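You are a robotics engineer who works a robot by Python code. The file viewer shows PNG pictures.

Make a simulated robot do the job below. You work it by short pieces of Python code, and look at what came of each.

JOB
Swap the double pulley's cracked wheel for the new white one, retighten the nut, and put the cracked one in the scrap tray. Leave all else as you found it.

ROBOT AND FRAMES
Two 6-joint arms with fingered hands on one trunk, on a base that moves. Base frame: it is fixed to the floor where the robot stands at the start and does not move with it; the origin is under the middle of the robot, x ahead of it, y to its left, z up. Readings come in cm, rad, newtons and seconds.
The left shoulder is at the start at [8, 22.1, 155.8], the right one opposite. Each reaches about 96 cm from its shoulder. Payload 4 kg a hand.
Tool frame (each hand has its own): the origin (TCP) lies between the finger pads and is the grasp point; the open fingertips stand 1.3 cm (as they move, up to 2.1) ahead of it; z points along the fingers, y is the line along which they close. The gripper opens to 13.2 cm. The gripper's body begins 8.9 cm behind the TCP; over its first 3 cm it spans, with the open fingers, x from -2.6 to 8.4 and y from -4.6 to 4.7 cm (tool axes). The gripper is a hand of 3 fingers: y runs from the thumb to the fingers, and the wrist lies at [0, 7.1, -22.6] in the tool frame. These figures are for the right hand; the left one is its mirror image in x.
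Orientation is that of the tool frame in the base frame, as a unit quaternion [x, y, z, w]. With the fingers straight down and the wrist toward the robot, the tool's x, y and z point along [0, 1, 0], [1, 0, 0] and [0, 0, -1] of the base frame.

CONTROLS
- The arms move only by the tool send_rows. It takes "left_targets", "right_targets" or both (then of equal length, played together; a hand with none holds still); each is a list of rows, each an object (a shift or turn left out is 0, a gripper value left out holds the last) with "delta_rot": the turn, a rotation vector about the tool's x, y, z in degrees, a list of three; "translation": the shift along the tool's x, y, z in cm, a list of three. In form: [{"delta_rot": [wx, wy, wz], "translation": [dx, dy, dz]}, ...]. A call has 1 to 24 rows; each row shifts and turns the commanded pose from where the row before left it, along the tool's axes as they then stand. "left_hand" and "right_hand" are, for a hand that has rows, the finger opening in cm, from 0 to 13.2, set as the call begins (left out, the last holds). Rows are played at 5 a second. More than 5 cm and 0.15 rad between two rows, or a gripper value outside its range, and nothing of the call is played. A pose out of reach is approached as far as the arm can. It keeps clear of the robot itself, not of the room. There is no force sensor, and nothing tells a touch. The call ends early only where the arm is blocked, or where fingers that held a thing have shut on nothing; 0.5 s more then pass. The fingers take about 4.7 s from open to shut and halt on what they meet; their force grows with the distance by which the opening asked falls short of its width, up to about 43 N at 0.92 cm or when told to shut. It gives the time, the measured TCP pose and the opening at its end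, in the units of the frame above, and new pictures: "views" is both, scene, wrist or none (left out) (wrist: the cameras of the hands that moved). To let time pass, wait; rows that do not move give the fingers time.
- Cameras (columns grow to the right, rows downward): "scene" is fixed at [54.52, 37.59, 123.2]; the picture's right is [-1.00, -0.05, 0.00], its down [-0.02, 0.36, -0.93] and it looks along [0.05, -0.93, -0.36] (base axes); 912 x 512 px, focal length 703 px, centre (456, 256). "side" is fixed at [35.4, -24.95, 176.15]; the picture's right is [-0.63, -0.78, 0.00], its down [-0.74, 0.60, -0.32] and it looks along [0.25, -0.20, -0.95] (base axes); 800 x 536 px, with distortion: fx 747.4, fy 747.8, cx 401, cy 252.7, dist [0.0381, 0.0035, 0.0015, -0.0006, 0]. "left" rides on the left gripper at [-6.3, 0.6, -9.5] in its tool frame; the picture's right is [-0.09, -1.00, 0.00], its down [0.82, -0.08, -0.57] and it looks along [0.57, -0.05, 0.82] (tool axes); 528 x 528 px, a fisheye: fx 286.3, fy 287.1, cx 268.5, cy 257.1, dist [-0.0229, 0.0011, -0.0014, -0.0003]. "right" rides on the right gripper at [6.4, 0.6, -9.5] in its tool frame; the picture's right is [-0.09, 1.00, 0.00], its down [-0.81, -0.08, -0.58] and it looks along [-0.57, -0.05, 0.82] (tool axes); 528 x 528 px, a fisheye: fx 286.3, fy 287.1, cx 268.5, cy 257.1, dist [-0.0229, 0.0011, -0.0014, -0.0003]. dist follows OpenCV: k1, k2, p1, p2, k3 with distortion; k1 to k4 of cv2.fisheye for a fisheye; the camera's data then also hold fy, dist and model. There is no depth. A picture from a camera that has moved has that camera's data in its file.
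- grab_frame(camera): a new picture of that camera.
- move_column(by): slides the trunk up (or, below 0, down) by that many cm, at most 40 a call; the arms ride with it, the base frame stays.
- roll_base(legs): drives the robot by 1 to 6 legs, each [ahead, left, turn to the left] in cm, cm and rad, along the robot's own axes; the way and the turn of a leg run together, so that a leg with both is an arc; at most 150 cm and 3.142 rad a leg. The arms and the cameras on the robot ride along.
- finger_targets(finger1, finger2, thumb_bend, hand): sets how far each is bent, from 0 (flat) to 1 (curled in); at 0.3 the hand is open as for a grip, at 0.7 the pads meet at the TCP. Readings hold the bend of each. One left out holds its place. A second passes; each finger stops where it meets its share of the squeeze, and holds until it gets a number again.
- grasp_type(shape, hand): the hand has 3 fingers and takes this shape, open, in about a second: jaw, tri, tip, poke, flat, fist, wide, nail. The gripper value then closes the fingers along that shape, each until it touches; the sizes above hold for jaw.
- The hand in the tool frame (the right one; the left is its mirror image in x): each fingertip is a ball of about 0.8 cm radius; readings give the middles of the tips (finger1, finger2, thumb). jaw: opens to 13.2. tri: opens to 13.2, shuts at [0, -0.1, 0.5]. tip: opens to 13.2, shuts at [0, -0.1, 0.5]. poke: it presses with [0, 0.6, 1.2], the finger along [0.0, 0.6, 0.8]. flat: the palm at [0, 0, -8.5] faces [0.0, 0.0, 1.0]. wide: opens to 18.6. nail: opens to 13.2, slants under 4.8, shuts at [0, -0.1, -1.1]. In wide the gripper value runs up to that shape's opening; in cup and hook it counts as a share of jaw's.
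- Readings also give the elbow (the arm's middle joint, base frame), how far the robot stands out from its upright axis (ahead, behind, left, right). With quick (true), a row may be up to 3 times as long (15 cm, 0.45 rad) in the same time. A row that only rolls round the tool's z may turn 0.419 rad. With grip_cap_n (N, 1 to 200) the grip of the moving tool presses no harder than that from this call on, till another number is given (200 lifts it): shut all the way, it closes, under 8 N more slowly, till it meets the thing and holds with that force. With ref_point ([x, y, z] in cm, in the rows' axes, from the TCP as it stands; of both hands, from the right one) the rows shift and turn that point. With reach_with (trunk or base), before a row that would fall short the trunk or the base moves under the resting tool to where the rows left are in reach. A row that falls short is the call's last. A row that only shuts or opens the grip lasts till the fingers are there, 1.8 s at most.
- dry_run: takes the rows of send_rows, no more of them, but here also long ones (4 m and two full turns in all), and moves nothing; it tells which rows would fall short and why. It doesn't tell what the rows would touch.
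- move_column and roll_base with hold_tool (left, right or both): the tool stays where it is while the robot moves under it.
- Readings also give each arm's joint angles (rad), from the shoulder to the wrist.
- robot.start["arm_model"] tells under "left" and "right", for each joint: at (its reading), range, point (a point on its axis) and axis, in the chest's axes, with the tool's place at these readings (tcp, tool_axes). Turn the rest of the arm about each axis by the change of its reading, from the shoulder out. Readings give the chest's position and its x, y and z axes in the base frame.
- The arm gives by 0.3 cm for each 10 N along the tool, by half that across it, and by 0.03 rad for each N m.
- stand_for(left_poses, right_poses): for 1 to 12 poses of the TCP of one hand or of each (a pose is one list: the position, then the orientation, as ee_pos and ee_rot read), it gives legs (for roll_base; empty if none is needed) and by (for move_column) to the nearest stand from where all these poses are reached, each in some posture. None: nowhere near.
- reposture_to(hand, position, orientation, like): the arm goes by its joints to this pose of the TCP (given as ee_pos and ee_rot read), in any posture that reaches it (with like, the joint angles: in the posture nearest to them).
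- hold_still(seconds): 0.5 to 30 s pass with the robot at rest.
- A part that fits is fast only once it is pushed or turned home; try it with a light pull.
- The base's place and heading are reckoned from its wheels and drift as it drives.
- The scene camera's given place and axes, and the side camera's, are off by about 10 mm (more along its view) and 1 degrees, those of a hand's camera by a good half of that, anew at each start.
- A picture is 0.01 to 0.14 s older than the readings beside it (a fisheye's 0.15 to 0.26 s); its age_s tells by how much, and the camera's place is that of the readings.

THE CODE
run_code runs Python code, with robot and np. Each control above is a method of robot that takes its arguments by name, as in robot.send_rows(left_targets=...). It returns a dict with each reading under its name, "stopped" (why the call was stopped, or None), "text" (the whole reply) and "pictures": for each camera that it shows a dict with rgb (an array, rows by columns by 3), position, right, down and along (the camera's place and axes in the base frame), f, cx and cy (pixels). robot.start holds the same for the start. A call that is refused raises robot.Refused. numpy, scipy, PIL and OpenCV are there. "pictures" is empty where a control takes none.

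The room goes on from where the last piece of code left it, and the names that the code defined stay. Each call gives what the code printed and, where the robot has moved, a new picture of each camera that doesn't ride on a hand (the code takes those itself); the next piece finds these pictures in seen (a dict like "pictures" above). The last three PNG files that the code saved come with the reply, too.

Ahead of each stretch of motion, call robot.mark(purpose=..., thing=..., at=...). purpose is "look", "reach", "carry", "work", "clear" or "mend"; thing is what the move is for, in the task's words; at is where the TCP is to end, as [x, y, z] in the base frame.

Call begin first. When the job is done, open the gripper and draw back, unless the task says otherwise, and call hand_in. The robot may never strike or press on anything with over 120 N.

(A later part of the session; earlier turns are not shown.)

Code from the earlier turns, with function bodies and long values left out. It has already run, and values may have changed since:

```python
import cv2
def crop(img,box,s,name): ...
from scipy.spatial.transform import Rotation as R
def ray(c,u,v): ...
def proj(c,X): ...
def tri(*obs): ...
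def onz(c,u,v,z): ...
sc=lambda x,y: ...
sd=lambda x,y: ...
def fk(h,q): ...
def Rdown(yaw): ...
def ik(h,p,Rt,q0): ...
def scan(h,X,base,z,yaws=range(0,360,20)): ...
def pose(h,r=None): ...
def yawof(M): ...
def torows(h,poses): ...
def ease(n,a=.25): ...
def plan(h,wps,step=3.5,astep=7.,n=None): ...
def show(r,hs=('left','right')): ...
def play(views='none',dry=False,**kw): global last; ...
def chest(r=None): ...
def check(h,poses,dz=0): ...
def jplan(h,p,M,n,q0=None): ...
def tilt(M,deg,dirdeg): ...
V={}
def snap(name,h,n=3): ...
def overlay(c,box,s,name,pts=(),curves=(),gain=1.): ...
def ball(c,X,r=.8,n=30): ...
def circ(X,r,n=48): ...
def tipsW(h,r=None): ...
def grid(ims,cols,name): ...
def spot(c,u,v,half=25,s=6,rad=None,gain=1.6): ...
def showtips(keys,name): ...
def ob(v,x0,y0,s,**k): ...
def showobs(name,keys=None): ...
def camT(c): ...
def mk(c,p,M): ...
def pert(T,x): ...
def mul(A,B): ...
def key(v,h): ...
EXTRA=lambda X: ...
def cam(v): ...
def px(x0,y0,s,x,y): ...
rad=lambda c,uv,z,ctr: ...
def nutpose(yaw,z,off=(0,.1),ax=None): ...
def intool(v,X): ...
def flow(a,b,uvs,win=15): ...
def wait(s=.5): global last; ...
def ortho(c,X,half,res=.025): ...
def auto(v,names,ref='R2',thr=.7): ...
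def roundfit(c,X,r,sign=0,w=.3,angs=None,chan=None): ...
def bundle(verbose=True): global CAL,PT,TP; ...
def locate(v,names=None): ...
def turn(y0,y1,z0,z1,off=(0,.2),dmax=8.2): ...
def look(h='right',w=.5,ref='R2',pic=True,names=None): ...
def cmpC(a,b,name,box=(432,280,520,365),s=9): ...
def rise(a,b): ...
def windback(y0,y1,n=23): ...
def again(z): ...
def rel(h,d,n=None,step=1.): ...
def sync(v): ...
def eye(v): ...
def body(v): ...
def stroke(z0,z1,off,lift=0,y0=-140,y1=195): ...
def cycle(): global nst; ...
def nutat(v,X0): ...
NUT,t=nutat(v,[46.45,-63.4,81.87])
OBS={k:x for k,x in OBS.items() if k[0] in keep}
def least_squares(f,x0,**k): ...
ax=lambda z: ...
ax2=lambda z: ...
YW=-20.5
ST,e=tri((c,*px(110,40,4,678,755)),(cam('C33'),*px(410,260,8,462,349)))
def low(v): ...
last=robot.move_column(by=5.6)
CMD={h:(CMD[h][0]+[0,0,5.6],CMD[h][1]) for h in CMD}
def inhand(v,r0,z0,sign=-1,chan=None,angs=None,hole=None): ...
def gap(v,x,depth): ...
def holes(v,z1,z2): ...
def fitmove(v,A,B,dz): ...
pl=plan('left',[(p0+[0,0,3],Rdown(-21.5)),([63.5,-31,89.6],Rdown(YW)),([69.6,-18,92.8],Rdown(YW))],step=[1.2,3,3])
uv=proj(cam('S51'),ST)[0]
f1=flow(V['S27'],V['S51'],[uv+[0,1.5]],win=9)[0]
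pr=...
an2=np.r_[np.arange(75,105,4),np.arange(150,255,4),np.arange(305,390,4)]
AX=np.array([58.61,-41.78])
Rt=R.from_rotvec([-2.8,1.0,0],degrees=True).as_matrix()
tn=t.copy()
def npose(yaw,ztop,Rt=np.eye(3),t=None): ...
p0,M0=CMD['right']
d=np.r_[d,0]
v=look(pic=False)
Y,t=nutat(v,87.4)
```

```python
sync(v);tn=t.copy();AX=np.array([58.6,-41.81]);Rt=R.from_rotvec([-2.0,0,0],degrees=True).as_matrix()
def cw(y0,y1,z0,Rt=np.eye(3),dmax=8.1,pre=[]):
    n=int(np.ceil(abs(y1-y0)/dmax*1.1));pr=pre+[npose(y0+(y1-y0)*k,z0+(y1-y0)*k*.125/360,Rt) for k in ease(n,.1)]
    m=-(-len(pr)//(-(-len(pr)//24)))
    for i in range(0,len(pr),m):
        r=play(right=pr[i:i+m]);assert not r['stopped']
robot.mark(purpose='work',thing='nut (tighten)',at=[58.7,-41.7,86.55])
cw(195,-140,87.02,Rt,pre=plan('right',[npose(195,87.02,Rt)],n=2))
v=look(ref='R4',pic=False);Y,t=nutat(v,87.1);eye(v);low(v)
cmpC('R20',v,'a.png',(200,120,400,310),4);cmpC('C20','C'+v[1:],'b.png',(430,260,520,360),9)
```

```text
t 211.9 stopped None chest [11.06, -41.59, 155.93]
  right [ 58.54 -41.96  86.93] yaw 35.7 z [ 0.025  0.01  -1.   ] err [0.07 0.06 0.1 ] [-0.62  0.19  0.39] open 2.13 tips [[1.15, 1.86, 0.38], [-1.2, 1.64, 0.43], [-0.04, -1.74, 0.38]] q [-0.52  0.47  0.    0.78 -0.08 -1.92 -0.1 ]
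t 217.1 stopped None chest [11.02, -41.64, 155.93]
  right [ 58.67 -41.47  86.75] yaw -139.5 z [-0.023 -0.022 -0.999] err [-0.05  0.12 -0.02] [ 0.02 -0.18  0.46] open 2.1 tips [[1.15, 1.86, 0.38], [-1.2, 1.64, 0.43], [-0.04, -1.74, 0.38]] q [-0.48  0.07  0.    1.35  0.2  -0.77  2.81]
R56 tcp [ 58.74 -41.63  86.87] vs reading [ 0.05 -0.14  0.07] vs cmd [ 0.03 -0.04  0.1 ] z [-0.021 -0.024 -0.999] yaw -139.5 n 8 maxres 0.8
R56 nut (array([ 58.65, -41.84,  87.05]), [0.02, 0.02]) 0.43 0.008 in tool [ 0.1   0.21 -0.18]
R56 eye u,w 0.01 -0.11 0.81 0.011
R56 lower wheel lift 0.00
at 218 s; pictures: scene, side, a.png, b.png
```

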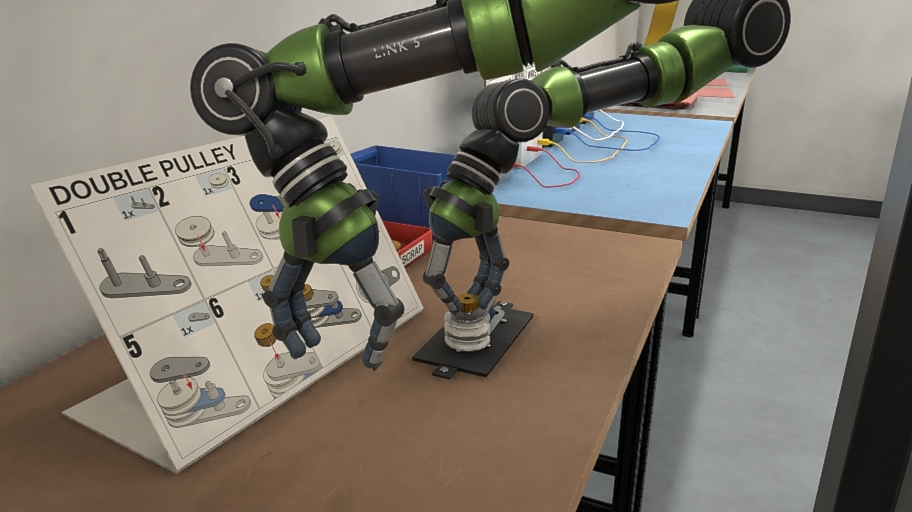

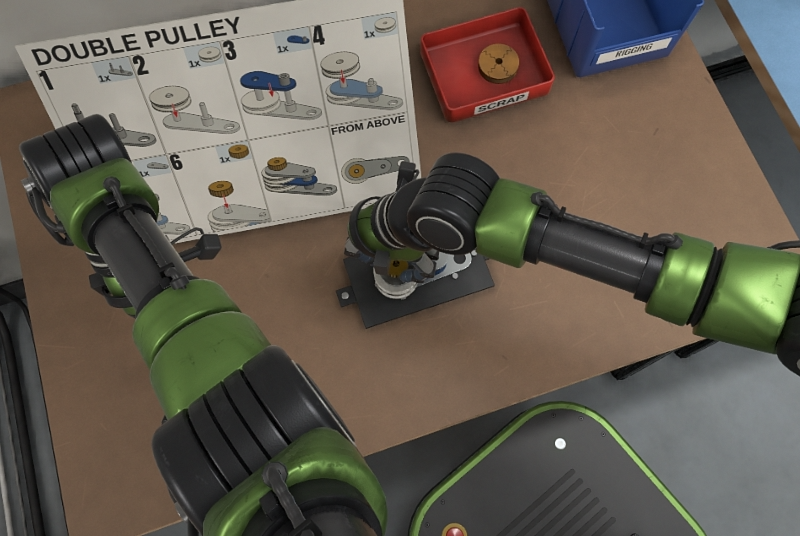

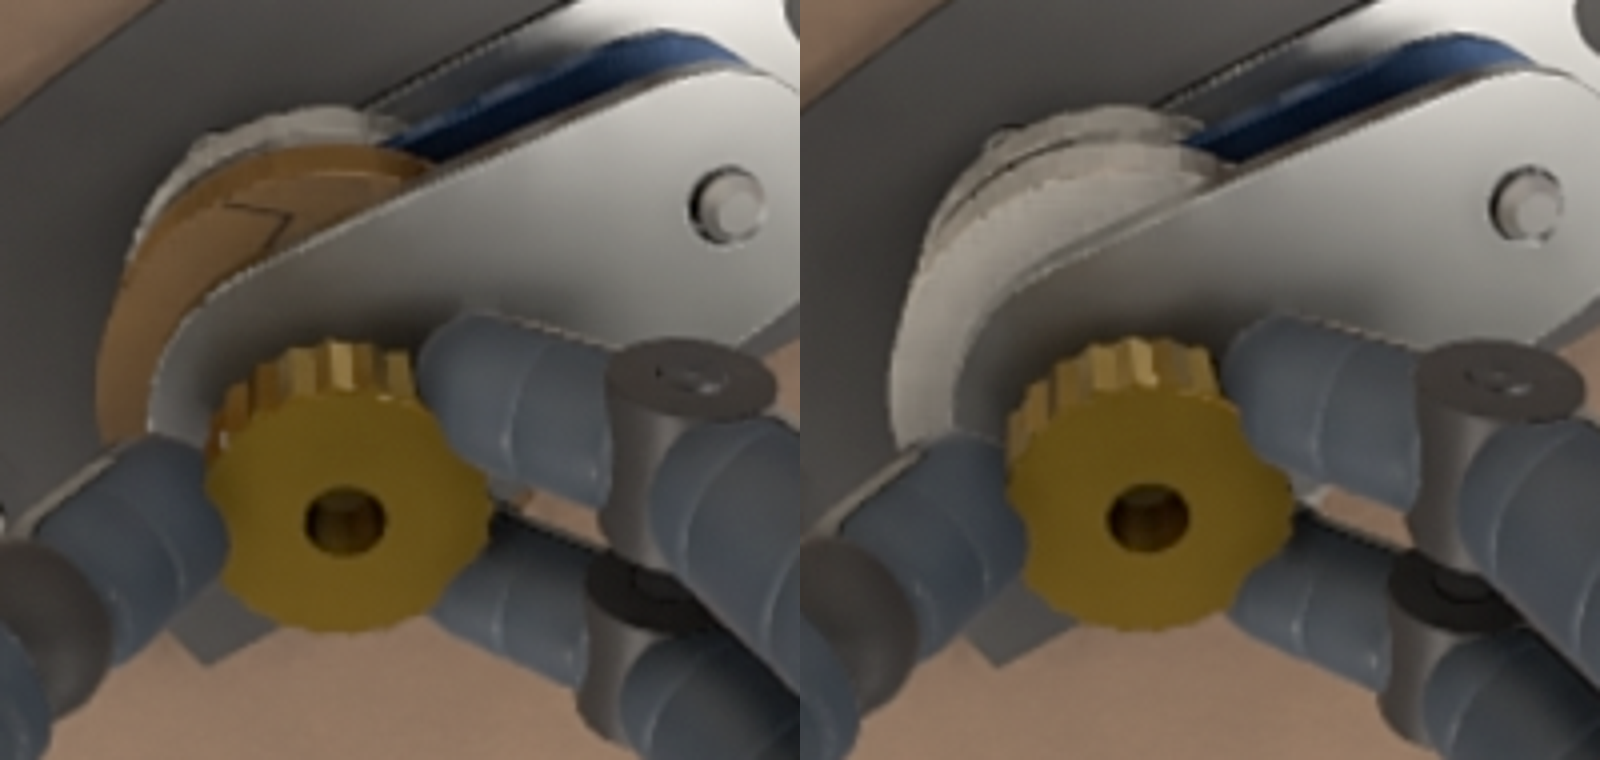

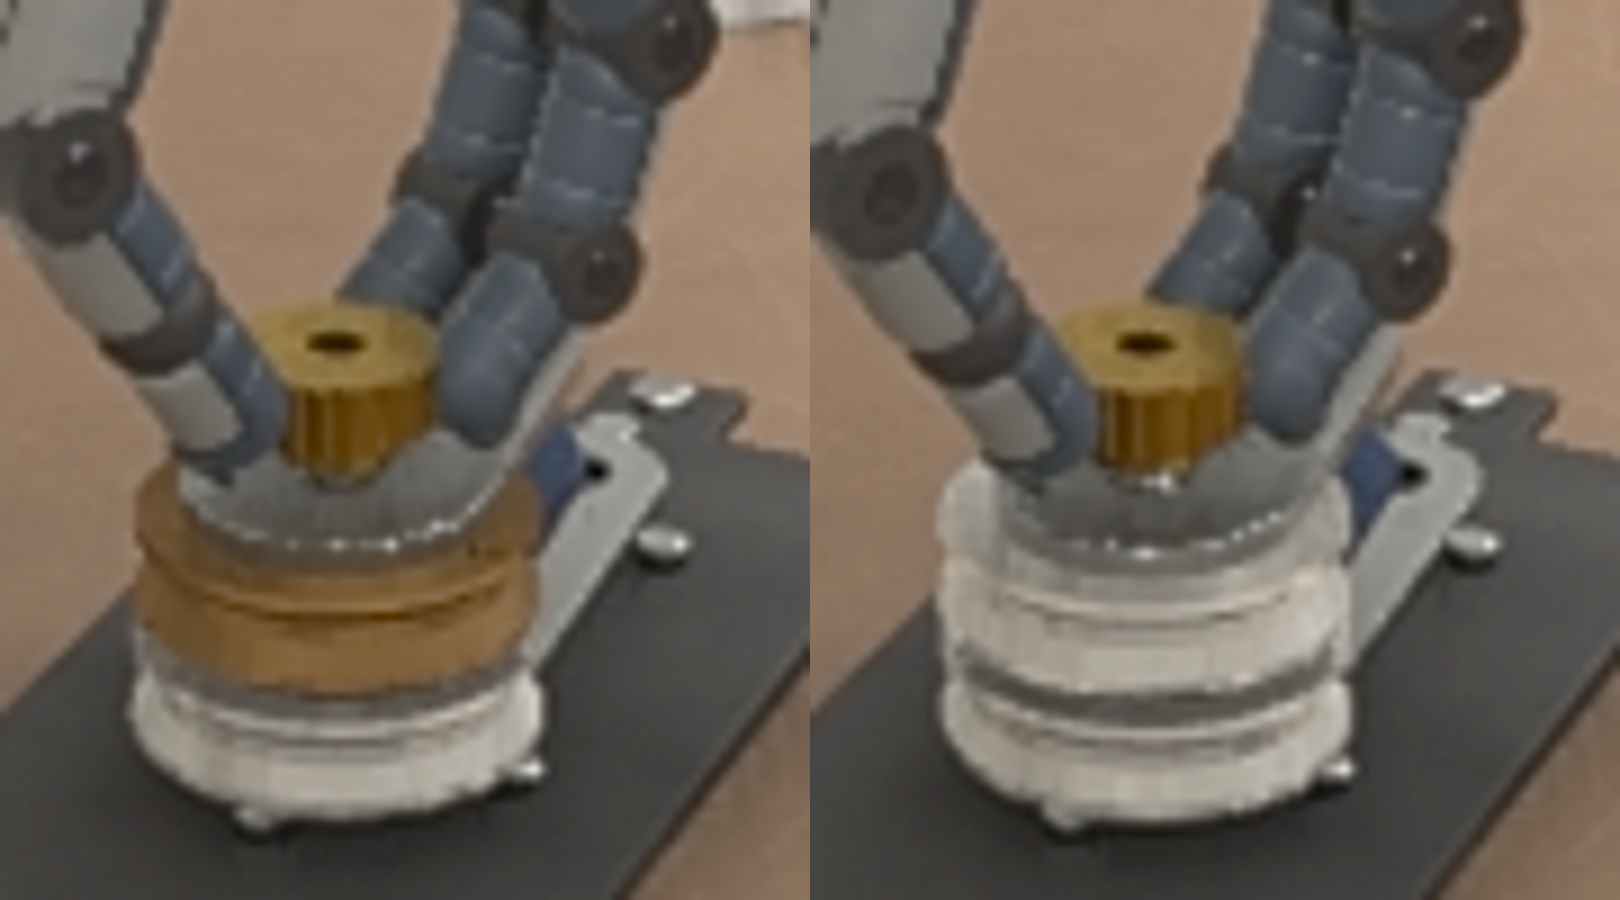

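```python
def regrip(zt,y0=-140,y1=195,cap=30):
    global tn
    play(right=[CMD['right']],right_hand=4.4)
    p0=nutpose(y1,zt-.1,(0.03,.2))[0];n=int(np.ceil((y1-y0)/15.3))
    r=play(right=[(p0,Rdown(y0+3))]+[(p0,Rdown(y0+3+(y1-y0-3)*k)) for k in ease(n,.15)]);assert not r['stopped']
    v0=look(pic=False);sync(v0);b=low(v0);Y,t=nutat(v0,zt);assert b<.15
    d=np.array([t[0]-.03,t[1]-.2,t[2]+.1])
    if abs(d).max()>.11: play(right=plan('right',[(CMD['right'][0]+CMD['right'][1]@d,Rdown(y1))],n=1));t=t-d
    play(right=[CMD['right']],right_hand=0,grip_cap_n=cap)
    tn=np.array([t[0],.2,t[2]]);return Y[2],v0
zt=87.05
for i in range(2):
    zt,v0=regrip(zt);cw(195,-140,zt-.12)
    v=look(ref='R4',pic=False);Y,t=nutat(v,zt-.116);eye(v);low(v);print('drop',zt-Y[2]);assert zt-Y[2]>.06;zt=Y[2]
cmpC('R10',v,'a.png',(200,120,400,310),4);cmpC('C10','C'+v[1:],'b.png',(430,260,520,360),9)
```

```text
t 218.7 stopped None chest [11.03, -41.62, 155.82]
  right [ 58.8  -41.61  86.89] yaw -139.5 z [-0.023 -0.022 -0.999] err [ 0.08 -0.02  0.12] [ 0.02 -0.18  0.46] open 4.49 tips [[1.15, 3.03, 0.5], [-1.14, 3.02, 0.55], [-0.04, -3.1, 0.41]] q [-0.48  0.07  0.    1.35  0.2  -0.77  2.81]
t 223.8 stopped None chest [11.04, -41.61, 155.82]
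  right [ 58.78 -41.88  86.9 ] yaw -164.6 z [ 0.    -0.003 -1.   ] err [-0.01 -0.15 -0.05] [-0.16 -0.02  0.37] open 4.51 tips [[1.15, 3.03, 0.5], [-1.14, 3.02, 0.55], [-0.04, -3.1, 0.41]] q [-0.55  0.05  0.    1.37 -0.26 -0.75 -2.73]
R57 tcp [ 58.84 -41.83  86.98] vs reading [ 0.04 -0.04  0.03] vs cmd [ 0.05 -0.1   0.03] z [-0.002 -0.003 -1.   ] yaw -164.8 n 7 maxres 0.4
R57 lower wheel lift 0.00
R57 nut (array([ 58.66, -41.81,  87.04]), [0.0, 0.0]) 0.43 0.008 in tool [-0.06  0.17 -0.06]
t 226.7 stopped None chest [11.06, -41.61, 155.81]
  right [ 58.94 -41.9   87.04] yaw -164.9 z [-0.001 -0.002 -1.   ] err [ 0.1  -0.07  0.06] [ 0.06 -0.04 -0.1 ] open 2.12 tips [[1.23, 1.92, 0.52], [-1.2, 1.87, 0.44], [-0.04, -1.6, 0.28]] q [-0.55  0.05  0.    1.37 -0.26 -0.76 -2.73]
t 231.7 stopped None chest [11.07, -41.65, 155.84]
  right [ 58.38 -41.87  86.83] yaw 27.7 z [ 0.005  0.004 -1.   ] err [-0.01 -0.02  0.03] [ 0.23 -0.28  0.24] open 2.16 tips [[1.16, 1.87, 0.33], [-1.15, 1.83, 0.44], [0.0, -1.74, 0.33]] q [-0.51  0.5   0.    0.73  0.01 -1.92  0.02]
t 236.8 stopped None chest [11.03, -41.66, 155.83]
  right [ 58.79 -41.68  86.84] yaw -139.7 z [ 0.003  0.003 -1.   ] err [-0.    0.05  0.1 ] [ 0.16 -0.2   0.31] open 2.16 tips [[1.16, 1.87, 0.33], [-1.15, 1.83, 0.44], [0.0, -1.74, 0.33]] q [-0.47  0.04  0.    1.37  0.22 -0.74  2.8 ]
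R58 tcp [ 58.77 -41.71  86.85] vs reading [ 0.03 -0.02  0.04] vs cmd [-0.02  0.02  0.11] z [ 0.005  0.001 -1.   ] yaw -139.8 n 8 maxres 0.8
R58 nut (array([ 58.57, -41.83,  86.99]), [0.02, 0.02]) 0.42 0.008 in tool [-0.04  0.23 -0.14]
R58 eye u,w -0.01 -0.12 0.8 0.013
R58 lower wheel lift 0.08
drop 0.05000000000001137
Traceback (most recent call last):
  File "code61", line 15, in <module>
    v=look(ref='R4',pic=False);Y,t=nutat(v,zt-.116);eye(v);low(v);print('drop',zt-Y[2]);assert zt-Y[2]>.06;zt=Y[2]
                                                                                               ^^^^^^^^^^^
AssertionError
at 237 s; pictures: scene, side
```

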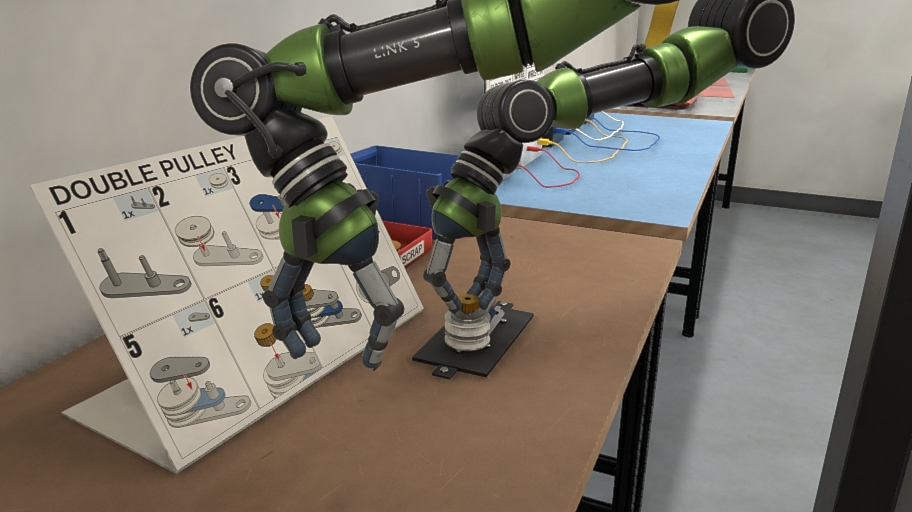

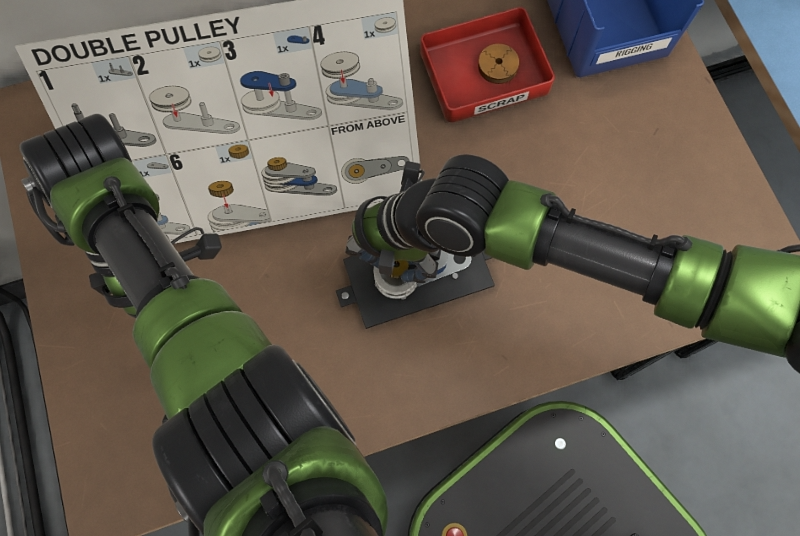

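```python
def bore(k,z):
    c=cam(k);X,rr,e=roundfit(c,[AX[0],AX[1],z],.43,1,.22);im=spot(V[k],*proj(c,X)[0],half=14,s=12,gain=2.2);cv2.putText(im,k,(4,20),0,.7,(0,0,0),2);return im
grid([bore(*a) for a in[('R4',86.68),('R10',86.8),('R12',86.9),('R20',87.03),('R22',87.13),('R56',87.05),('R58',86.97)]],5,'a.png')
cmpC('C56','C58','b.png',(430,270,520,365),9)
```

```text
at 237 s; pictures: a.png, b.png
```

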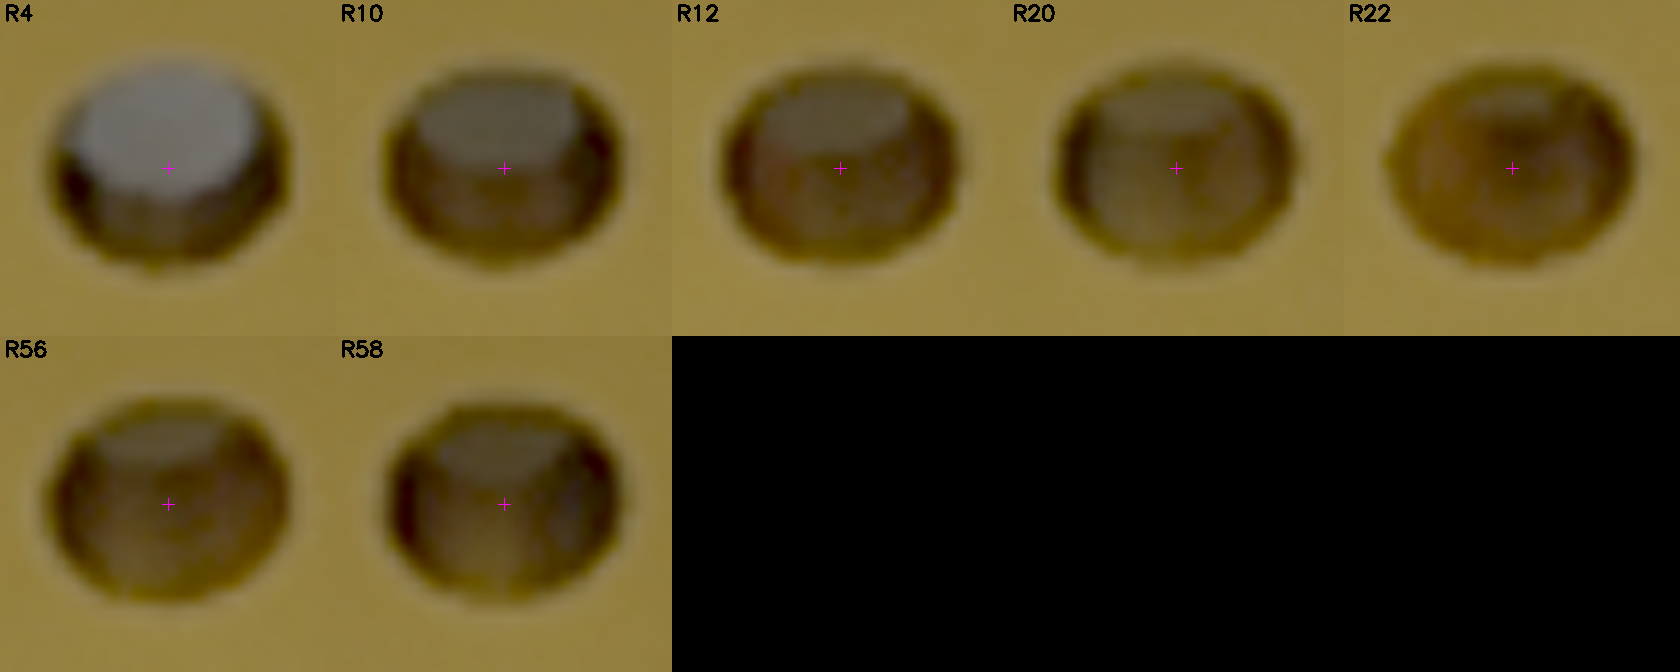

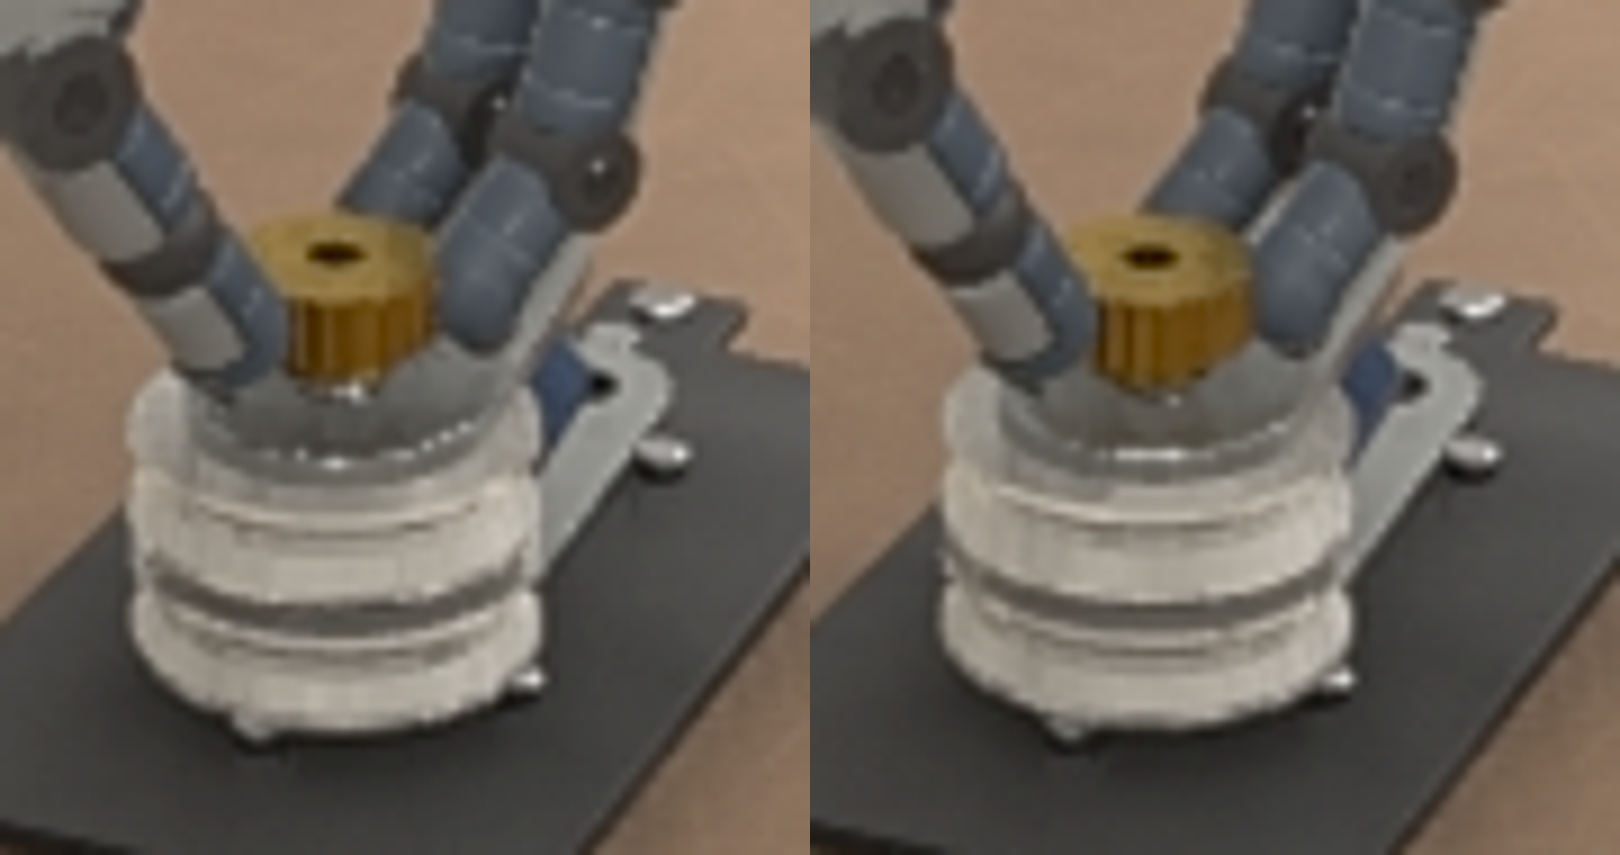

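```python
zt,v0=regrip(86.92);cw(195,-140,zt-.22)
v=look(ref='R4',pic=False);Y,t=nutat(v,zt-.116);eye(v);low(v);print('drop',zt-Y[2])
grid([bore(*a) for a in[('R4',86.68),('R10',86.8),('R12',86.9),('R58',86.97),(v,86.82)]],5,'a.png')
cmpC('C10','C'+v[1:],'b.png',(430,270,520,365),9)
```

```text
t 238.6 stopped None chest [10.97, -41.48, 155.76]
  right [ 58.91 -41.75  86.88] yaw -139.8 z [ 0.006  0.004 -1.   ] err [ 0.12 -0.02  0.14] [ 0.21 -0.35  0.2 ] open 4.36 tips [[1.2, 2.9, 0.49], [-1.23, 3.02, 0.53], [-0.11, -3.11, 0.46]] q [-0.47  0.04  0.    1.37  0.22 -0.74  2.79]
t 243.7 stopped None chest [10.95, -41.49, 155.76]
  right [ 58.78 -41.73  87.07] yaw -165.0 z [ 0.006 -0.002 -1.   ] err [-0.01 -0.    0.25] [-0.12 -0.34 -0.05] open 4.28 tips [[1.2, 2.9, 0.49], [-1.23, 3.02, 0.53], [-0.11, -3.11, 0.46]] q [-0.55  0.04  0.    1.38 -0.27 -0.75 -2.72]
R59 tcp [ 58.79 -41.78  87.08] vs reading [ 0.02 -0.04  0.08] vs cmd [ 0.01 -0.05  0.26] z [ 0.005  0.    -1.   ] yaw -165.1 n 7 maxres 0.6
R59 lower wheel lift -0.01
R59 nut (array([ 58.67, -41.78,  86.92]), [0.0, 0.0]) 0.42 0.01 in tool [-0.03  0.12  0.16]
t 245.0 stopped None chest [10.97, -41.47, 155.76]
  right [ 58.85 -41.55  86.71] yaw -164.6 z [-0.006 -0.001 -1.   ] err [-0.01  0.15 -0.11] [-0.04  0.32  0.44] open 4.28 tips [[1.2, 2.9, 0.49], [-1.23, 3.02, 0.53], [-0.11, -3.11, 0.46]] q [-0.55  0.05  0.    1.36 -0.26 -0.75 -2.74]
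t 246.9 stopped None chest [10.97, -41.45, 155.75]
  right [ 58.83 -41.53  86.66] yaw -164.7 z [-0.006 -0.001 -1.   ] err [-0.03  0.17 -0.16] [-0.04  0.32  0.27] open 2.11 tips [[1.18, 1.98, 0.51], [-1.16, 1.77, 0.45], [-0.01, -1.69, 0.32]] q [-0.55  0.05  0.    1.36 -0.26 -0.75 -2.74]
t 252.3 stopped None chest [10.98, -41.46, 155.76]
  right [ 58.42 -41.95  86.62] yaw 28.0 z [-0.001 -0.002 -1.   ] err [-0.02 -0.02  0.08] [-0.1   0.06  0.49] open 2.09 tips [[1.17, 1.83, 0.5], [-1.23, 1.77, 0.43], [-0.01, -1.69, 0.32]] q [-0.51  0.51  0.    0.69  0.01 -1.9   0.02]
t 257.4 stopped None chest [10.99, -41.5, 155.76]
  right [ 58.94 -41.6   86.48] yaw -139.6 z [-0.004 -0.    -1.   ] err [ 0.21  0.06 -0.  ] [-0.01  0.26  0.35] open 2.07 tips [[1.17, 1.83, 0.5], [-1.23, 1.77, 0.43], [-0.01, -1.69, 0.32]] q [-0.48  0.05  0.    1.35  0.22 -0.74  2.8 ]
R60 tcp [ 58.74 -41.61  86.51] vs reading [-0.1  -0.03  0.05] vs cmd [0.   0.05 0.03] z [-0.003 -0.002 -1.   ] yaw -139.7 n 8 maxres 0.6
R60 nut (array([ 58.55, -41.76,  86.82]), [0.02, 0.02]) 0.42 0.008 in tool [-0.01  0.24 -0.31]
R60 eye u,w -0.04 -0.1 0.81 0.01
R60 lower wheel lift -0.02
drop 0.10000000000000853
at 258 s; pictures: scene, side, a.png, b.png
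```

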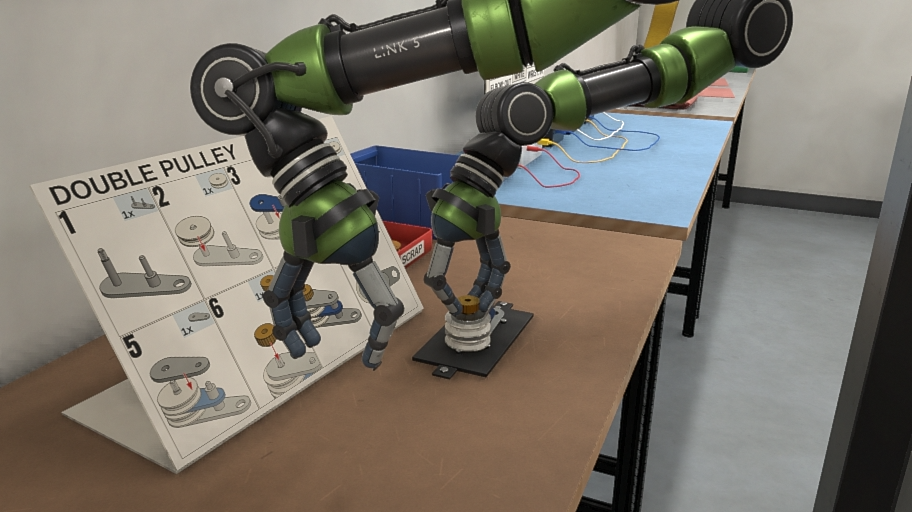

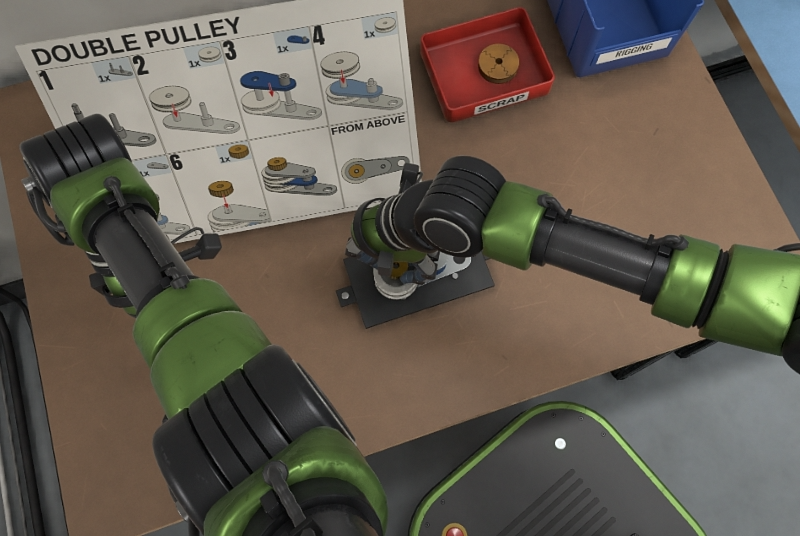

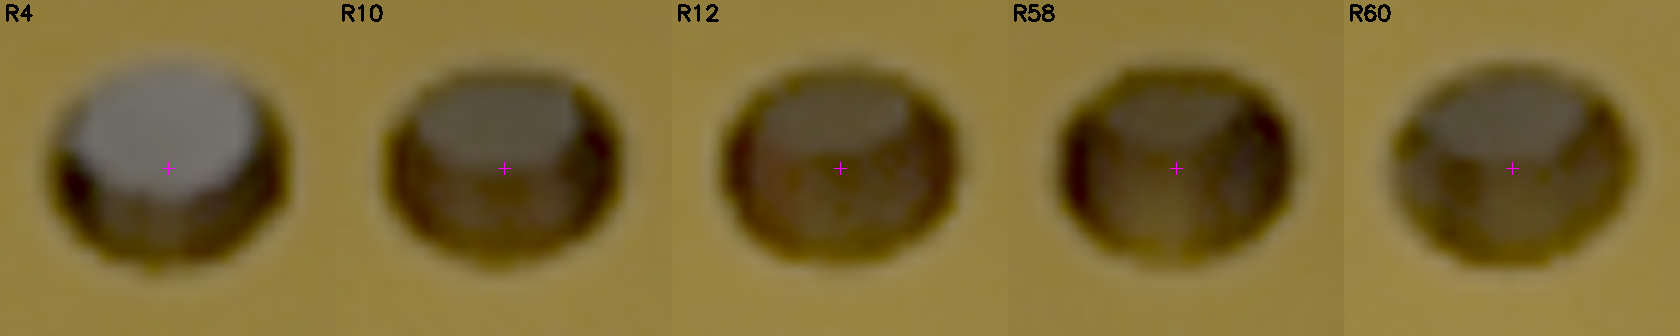

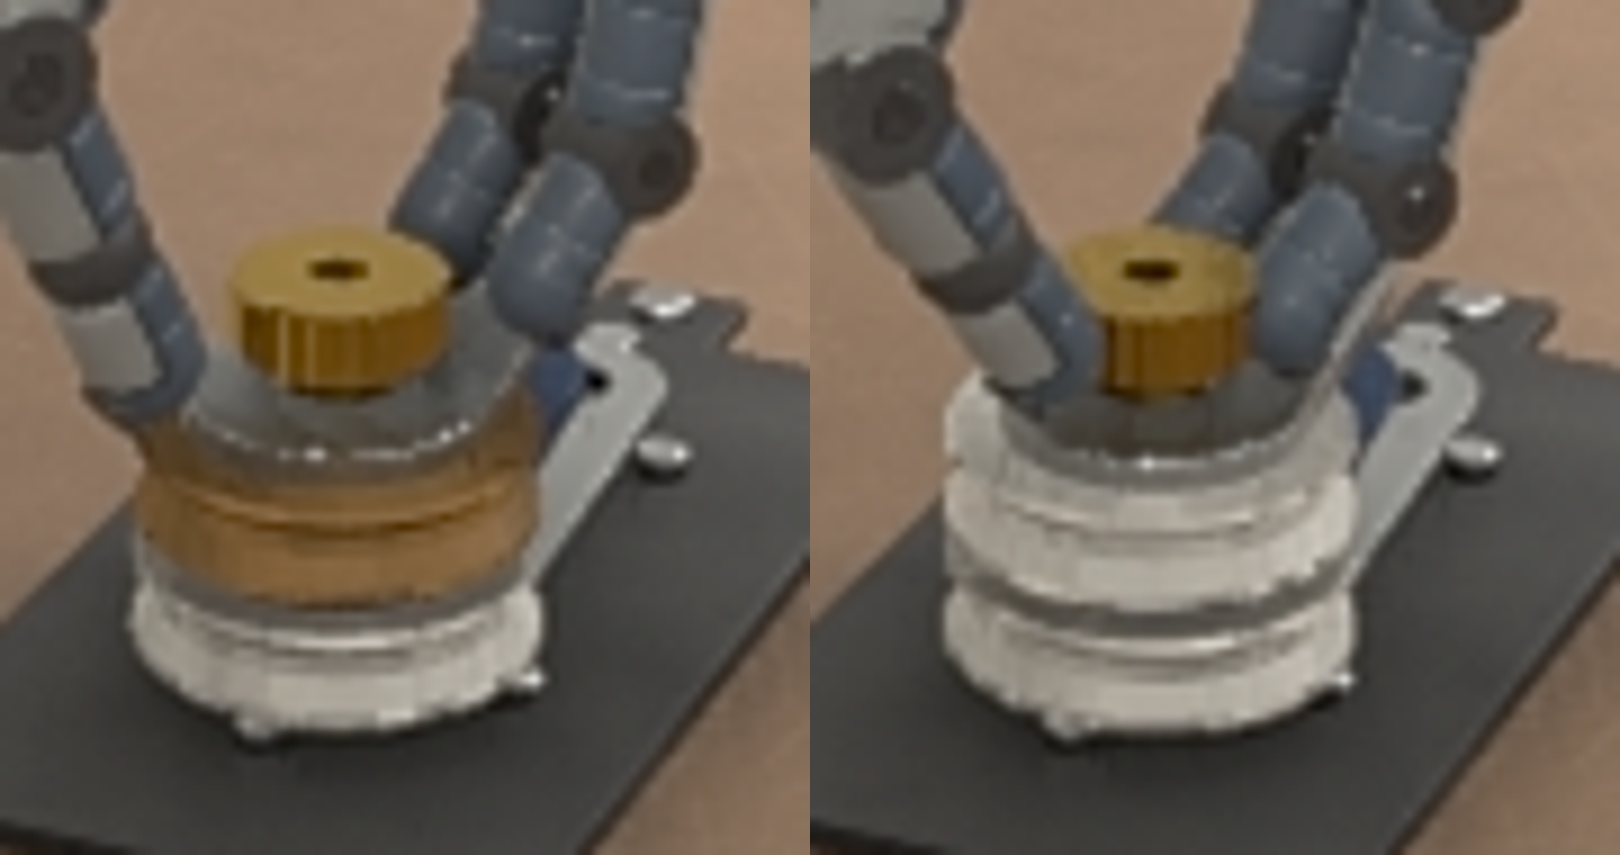

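```python
def knurl(v,z):
    c=cam(v);X,rr,e=roundfit(c,[AX[0],AX[1],z],.43,1,.22);p,M=c['T']
    g=c['rgb'].astype(np.float32)@np.array([1,0,-1],np.float32)
    th=np.radians(np.arange(150,250,.5));rr=np.linspace(1.33,1.65,33);yw=np.radians(yawof(M));Mh=Rdown(np.degrees(yw))
    D=np.cos(th)[:,None]*Mh[:,0]+np.sin(th)[:,None]*Mh[:,1];uv=proj(c,(X+D[:,None]*rr[None,:,None]).reshape(-1,3)).astype(np.float32)
    pr=cv2.remap(g,uv[:,0].reshape(len(th),-1),uv[:,1].reshape(len(th),-1),cv2.INTER_CUBIC).mean(1)
    pr=(pr-np.polyval(np.polyfit(th,pr,4),th))*np.hanning(len(th));ns=np.arange(14,34);F=np.array([(pr*np.exp(1j*n*th)).sum() for n in ns])
    ph=np.degrees(np.angle(F[ns==24][0]))/24;print(v,'teeth',ns[abs(F).argmax()],'phase in hand %.1f'%ph,'in room %.1f'%((np.degrees(yw)-ph)%15),'yaw lag %.2f'%((yawof(M)-yawof(CMD['right'][1])+180)%360-180));return ph
for k,z in(('R4',86.68),('R5',86.7),('R7',86.76),('R8',86.8),('R59',86.92),('R60',86.82)): knurl(k,z)
zt,v0=regrip(86.82,cap=200);knurl(v0,zt);cw(195,-75,zt-.2)
v=look(ref='R2',pic=False);knurl(v,86.72);low(v)
crop(V[v]['rgb'],(130,80,450,330),3.5,'a.png')
```

```text
R4 teeth 14 phase in hand 1.7 in room 8.2 yaw lag -0.10
R5 teeth 14 phase in hand 0.7 in room 9.5 yaw lag 0.28
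R7 teeth 23 phase in hand -5.6 in room 0.3 yaw lag -135.34
R8 teeth 24 phase in hand -5.6 in room 5.2 yaw lag -25.43
R59 teeth 24 phase in hand 5.3 in room 9.7 yaw lag -25.08
R60 teeth 14 phase in hand -2.5 in room 12.8 yaw lag 0.31
t 259.1 stopped None chest [10.96, -41.49, 155.76]
  right [ 58.93 -41.56  86.51] yaw -139.6 z [-0.004  0.002 -1.   ] err [0.2  0.1  0.03] [0.1  0.21 0.35] open 4.49 tips [[1.18, 2.98, 0.52], [-1.19, 3.01, 0.56], [0.01, -3.14, 0.44]] q [-0.48  0.05  0.    1.35  0.22 -0.73  2.8 ]
t 264.3 stopped None chest [10.96, -41.47, 155.76]
  right [ 58.77 -41.68  86.85] yaw -164.6 z [-0.004 -0.002 -1.   ] err [-0.02  0.05  0.13] [-0.11  0.23  0.37] open 4.5 tips [[1.18, 2.98, 0.52], [-1.19, 3.01, 0.56], [0.01, -3.14, 0.44]] q [-0.55  0.05  0.    1.36 -0.26 -0.75 -2.73]
R61 tcp [ 58.83 -41.66  86.85] vs reading [-0.01 -0.09  0.08] vs cmd [0.04 0.06 0.13] z [-0.005 -0.002 -1.   ] yaw -164.8 n 7 maxres 0.5
R61 lower wheel lift -0.03
R61 nut (array([ 58.6 , -41.74,  86.81]), [0.0, 0.0]) 0.43 0.007 in tool [0.01 0.24 0.04]
t 265.4 stopped None chest [10.95, -41.48, 155.76]
  right [ 58.8  -41.78  86.68] yaw -164.7 z [ 0.003  0.    -1.   ] err [ 0.02 -0.12 -0.03] [ 0.02 -0.16  0.27] open 4.5 tips [[1.18, 2.98, 0.52], [-1.19, 3.01, 0.56], [0.01, -3.14, 0.44]] q [-0.56  0.05  0.    1.36 -0.27 -0.74 -2.72]
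t 267.6 stopped None chest [10.97, -41.46, 155.75]
  right [ 58.78 -41.71  86.66] yaw -164.6 z [ 0.002 -0.001 -1.   ] err [-0.   -0.05 -0.05] [-0.07 -0.09  0.37] open 2.36 tips [[1.25, 1.75, 0.48], [-1.2, 1.69, 0.34], [0.03, -1.86, 0.28]] q [-0.55  0.05  0.    1.36 -0.27 -0.74 -2.72]
R61 teeth 24 phase in hand 1.7 in room 13.5 yaw lag 0.24
t 272.0 stopped None chest [11.15, -41.62, 155.93]
  right [ 58.42 -42.01  86.58] yaw 55.9 z [ 0.  0. -1.] err [-0.09 -0.02  0.12] [ 0.    0.   -0.15] open 2.36 tips [[1.16, 1.89, 0.41], [-1.17, 1.4, 0.32], [0.07, -1.67, 0.21]] q [-0.57  0.48  0.    0.75 -0.27 -1.87 -0.4 ]
t 276.1 stopped None chest [10.99, -41.72, 155.79]
  right [ 58.49 -41.67  86.52] yaw -75.3 z [ 0.005  0.005 -1.   ] err [-0.03 -0.05  0.1 ] [ 0.27 -0.31 -0.3 ] open 2.36 tips [[1.19, 1.85, 0.35], [-1.17, 1.4, 0.32], [0.0, -1.8, 0.2]] q [-0.36  0.21  0.    1.15  0.72 -1.35  1.5 ]
R62 tcp [ 58.51 -41.71  86.5 ] vs reading [ 0.06 -0.01  0.02] vs cmd [-0.01 -0.09  0.09] z [ 0.003  0.003 -1.   ] yaw -75.1 n 4 maxres 0.3
R62 teeth 24 phase in hand -0.0 in room 14.9 yaw lag -0.11
R62 lower wheel lift 0.06
at 277 s; pictures: scene, side, a.png
```

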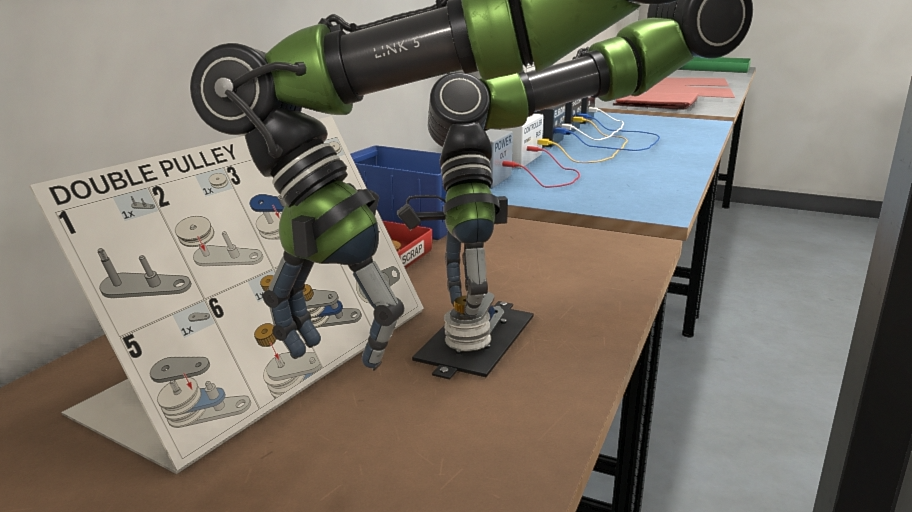

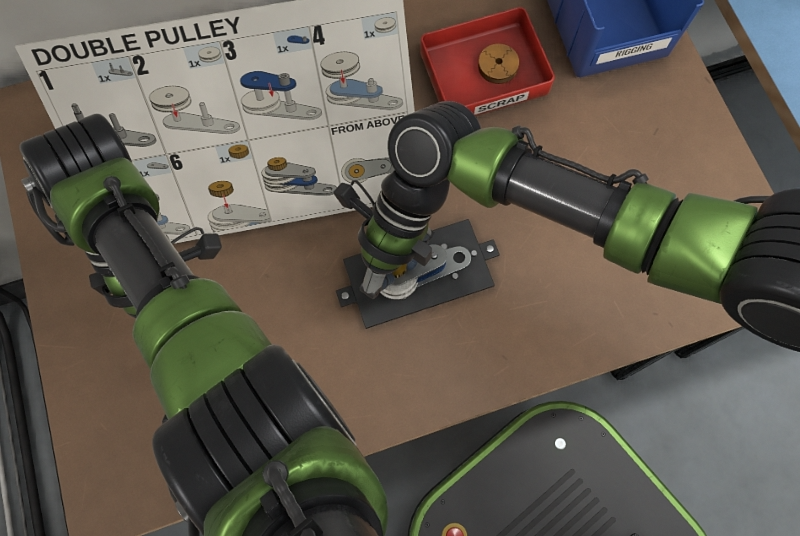

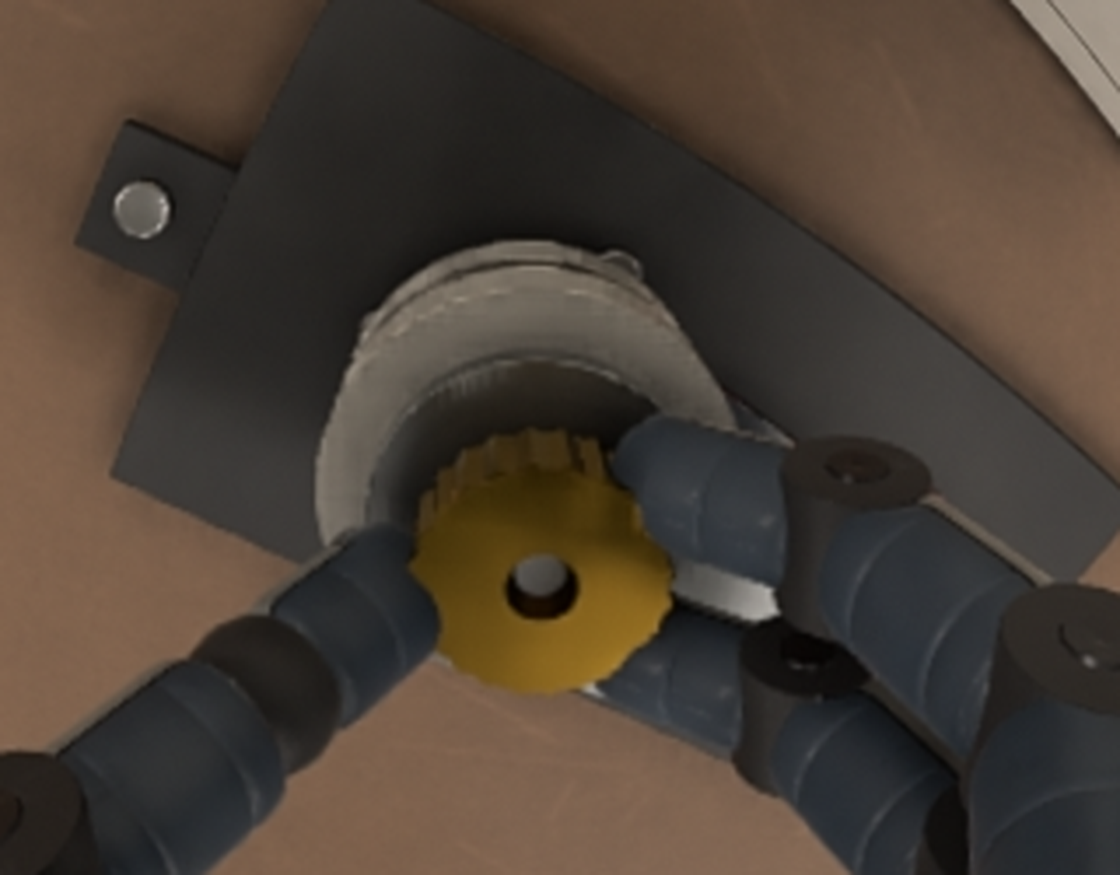

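```python
def offs(v,z):
    X,rr,e=roundfit(cam(v),[AX[0],AX[1],z],.43,1,.22);t=intool(v,X);print(v,'nut',X.round(2),'in tool',t.round(2));return t
tn=offs(v,86.76)
cw(-75,-140,86.55)
v=look(ref='R4',pic=False);knurl(v,86.7);low(v);eye(v);Y,t=nutat(v,86.7)
grid([bore(*a) for a in[('R4',86.68),('R5',86.7),('R10',86.8),('R60',86.82),(v,86.7)]],5,'a.png')
cmpC('C5','C'+v[1:],'b.png',(430,270,520,365),9);cmpC('R5',v,'c.png',(200,120,400,310),4)
```

```text
R62 nut [ 58.75 -41.81  86.76] in tool [ 0.21  0.15 -0.26]
t 279.1 stopped None chest [11.1, -41.57, 155.88]
  right [ 58.56 -41.55  86.19] yaw -139.8 z [ 0.003  0.001 -1.   ] err [-0.02  0.   -0.08] [ 0.06 -0.15  0.2 ] open 2.32 tips [[1.19, 1.85, 0.35], [-1.17, 1.4, 0.32], [-0.03, -1.72, 0.28]] q [-0.48  0.04  0.    1.35  0.22 -0.72  2.8 ]
R63 tcp [ 58.52 -41.52  86.32] vs reading [-0.03 -0.09  0.05] vs cmd [-0.06  0.04  0.05] z [ 0.004 -0.    -1.   ] yaw -139.8 n 8 maxres 0.9
R63 teeth 23 phase in hand 1.6 in room 8.6 yaw lag 0.16
R63 lower wheel lift -0.01
R63 eye u,w -0.04 -0.11 0.81 0.011
R63 nut (array([ 58.64, -41.79,  86.68]), [0.02, 0.02]) 0.42 0.008 in tool [ 0.29  0.09 -0.36]
at 280 s; pictures: scene, side, a.png, b.png, c.png
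```

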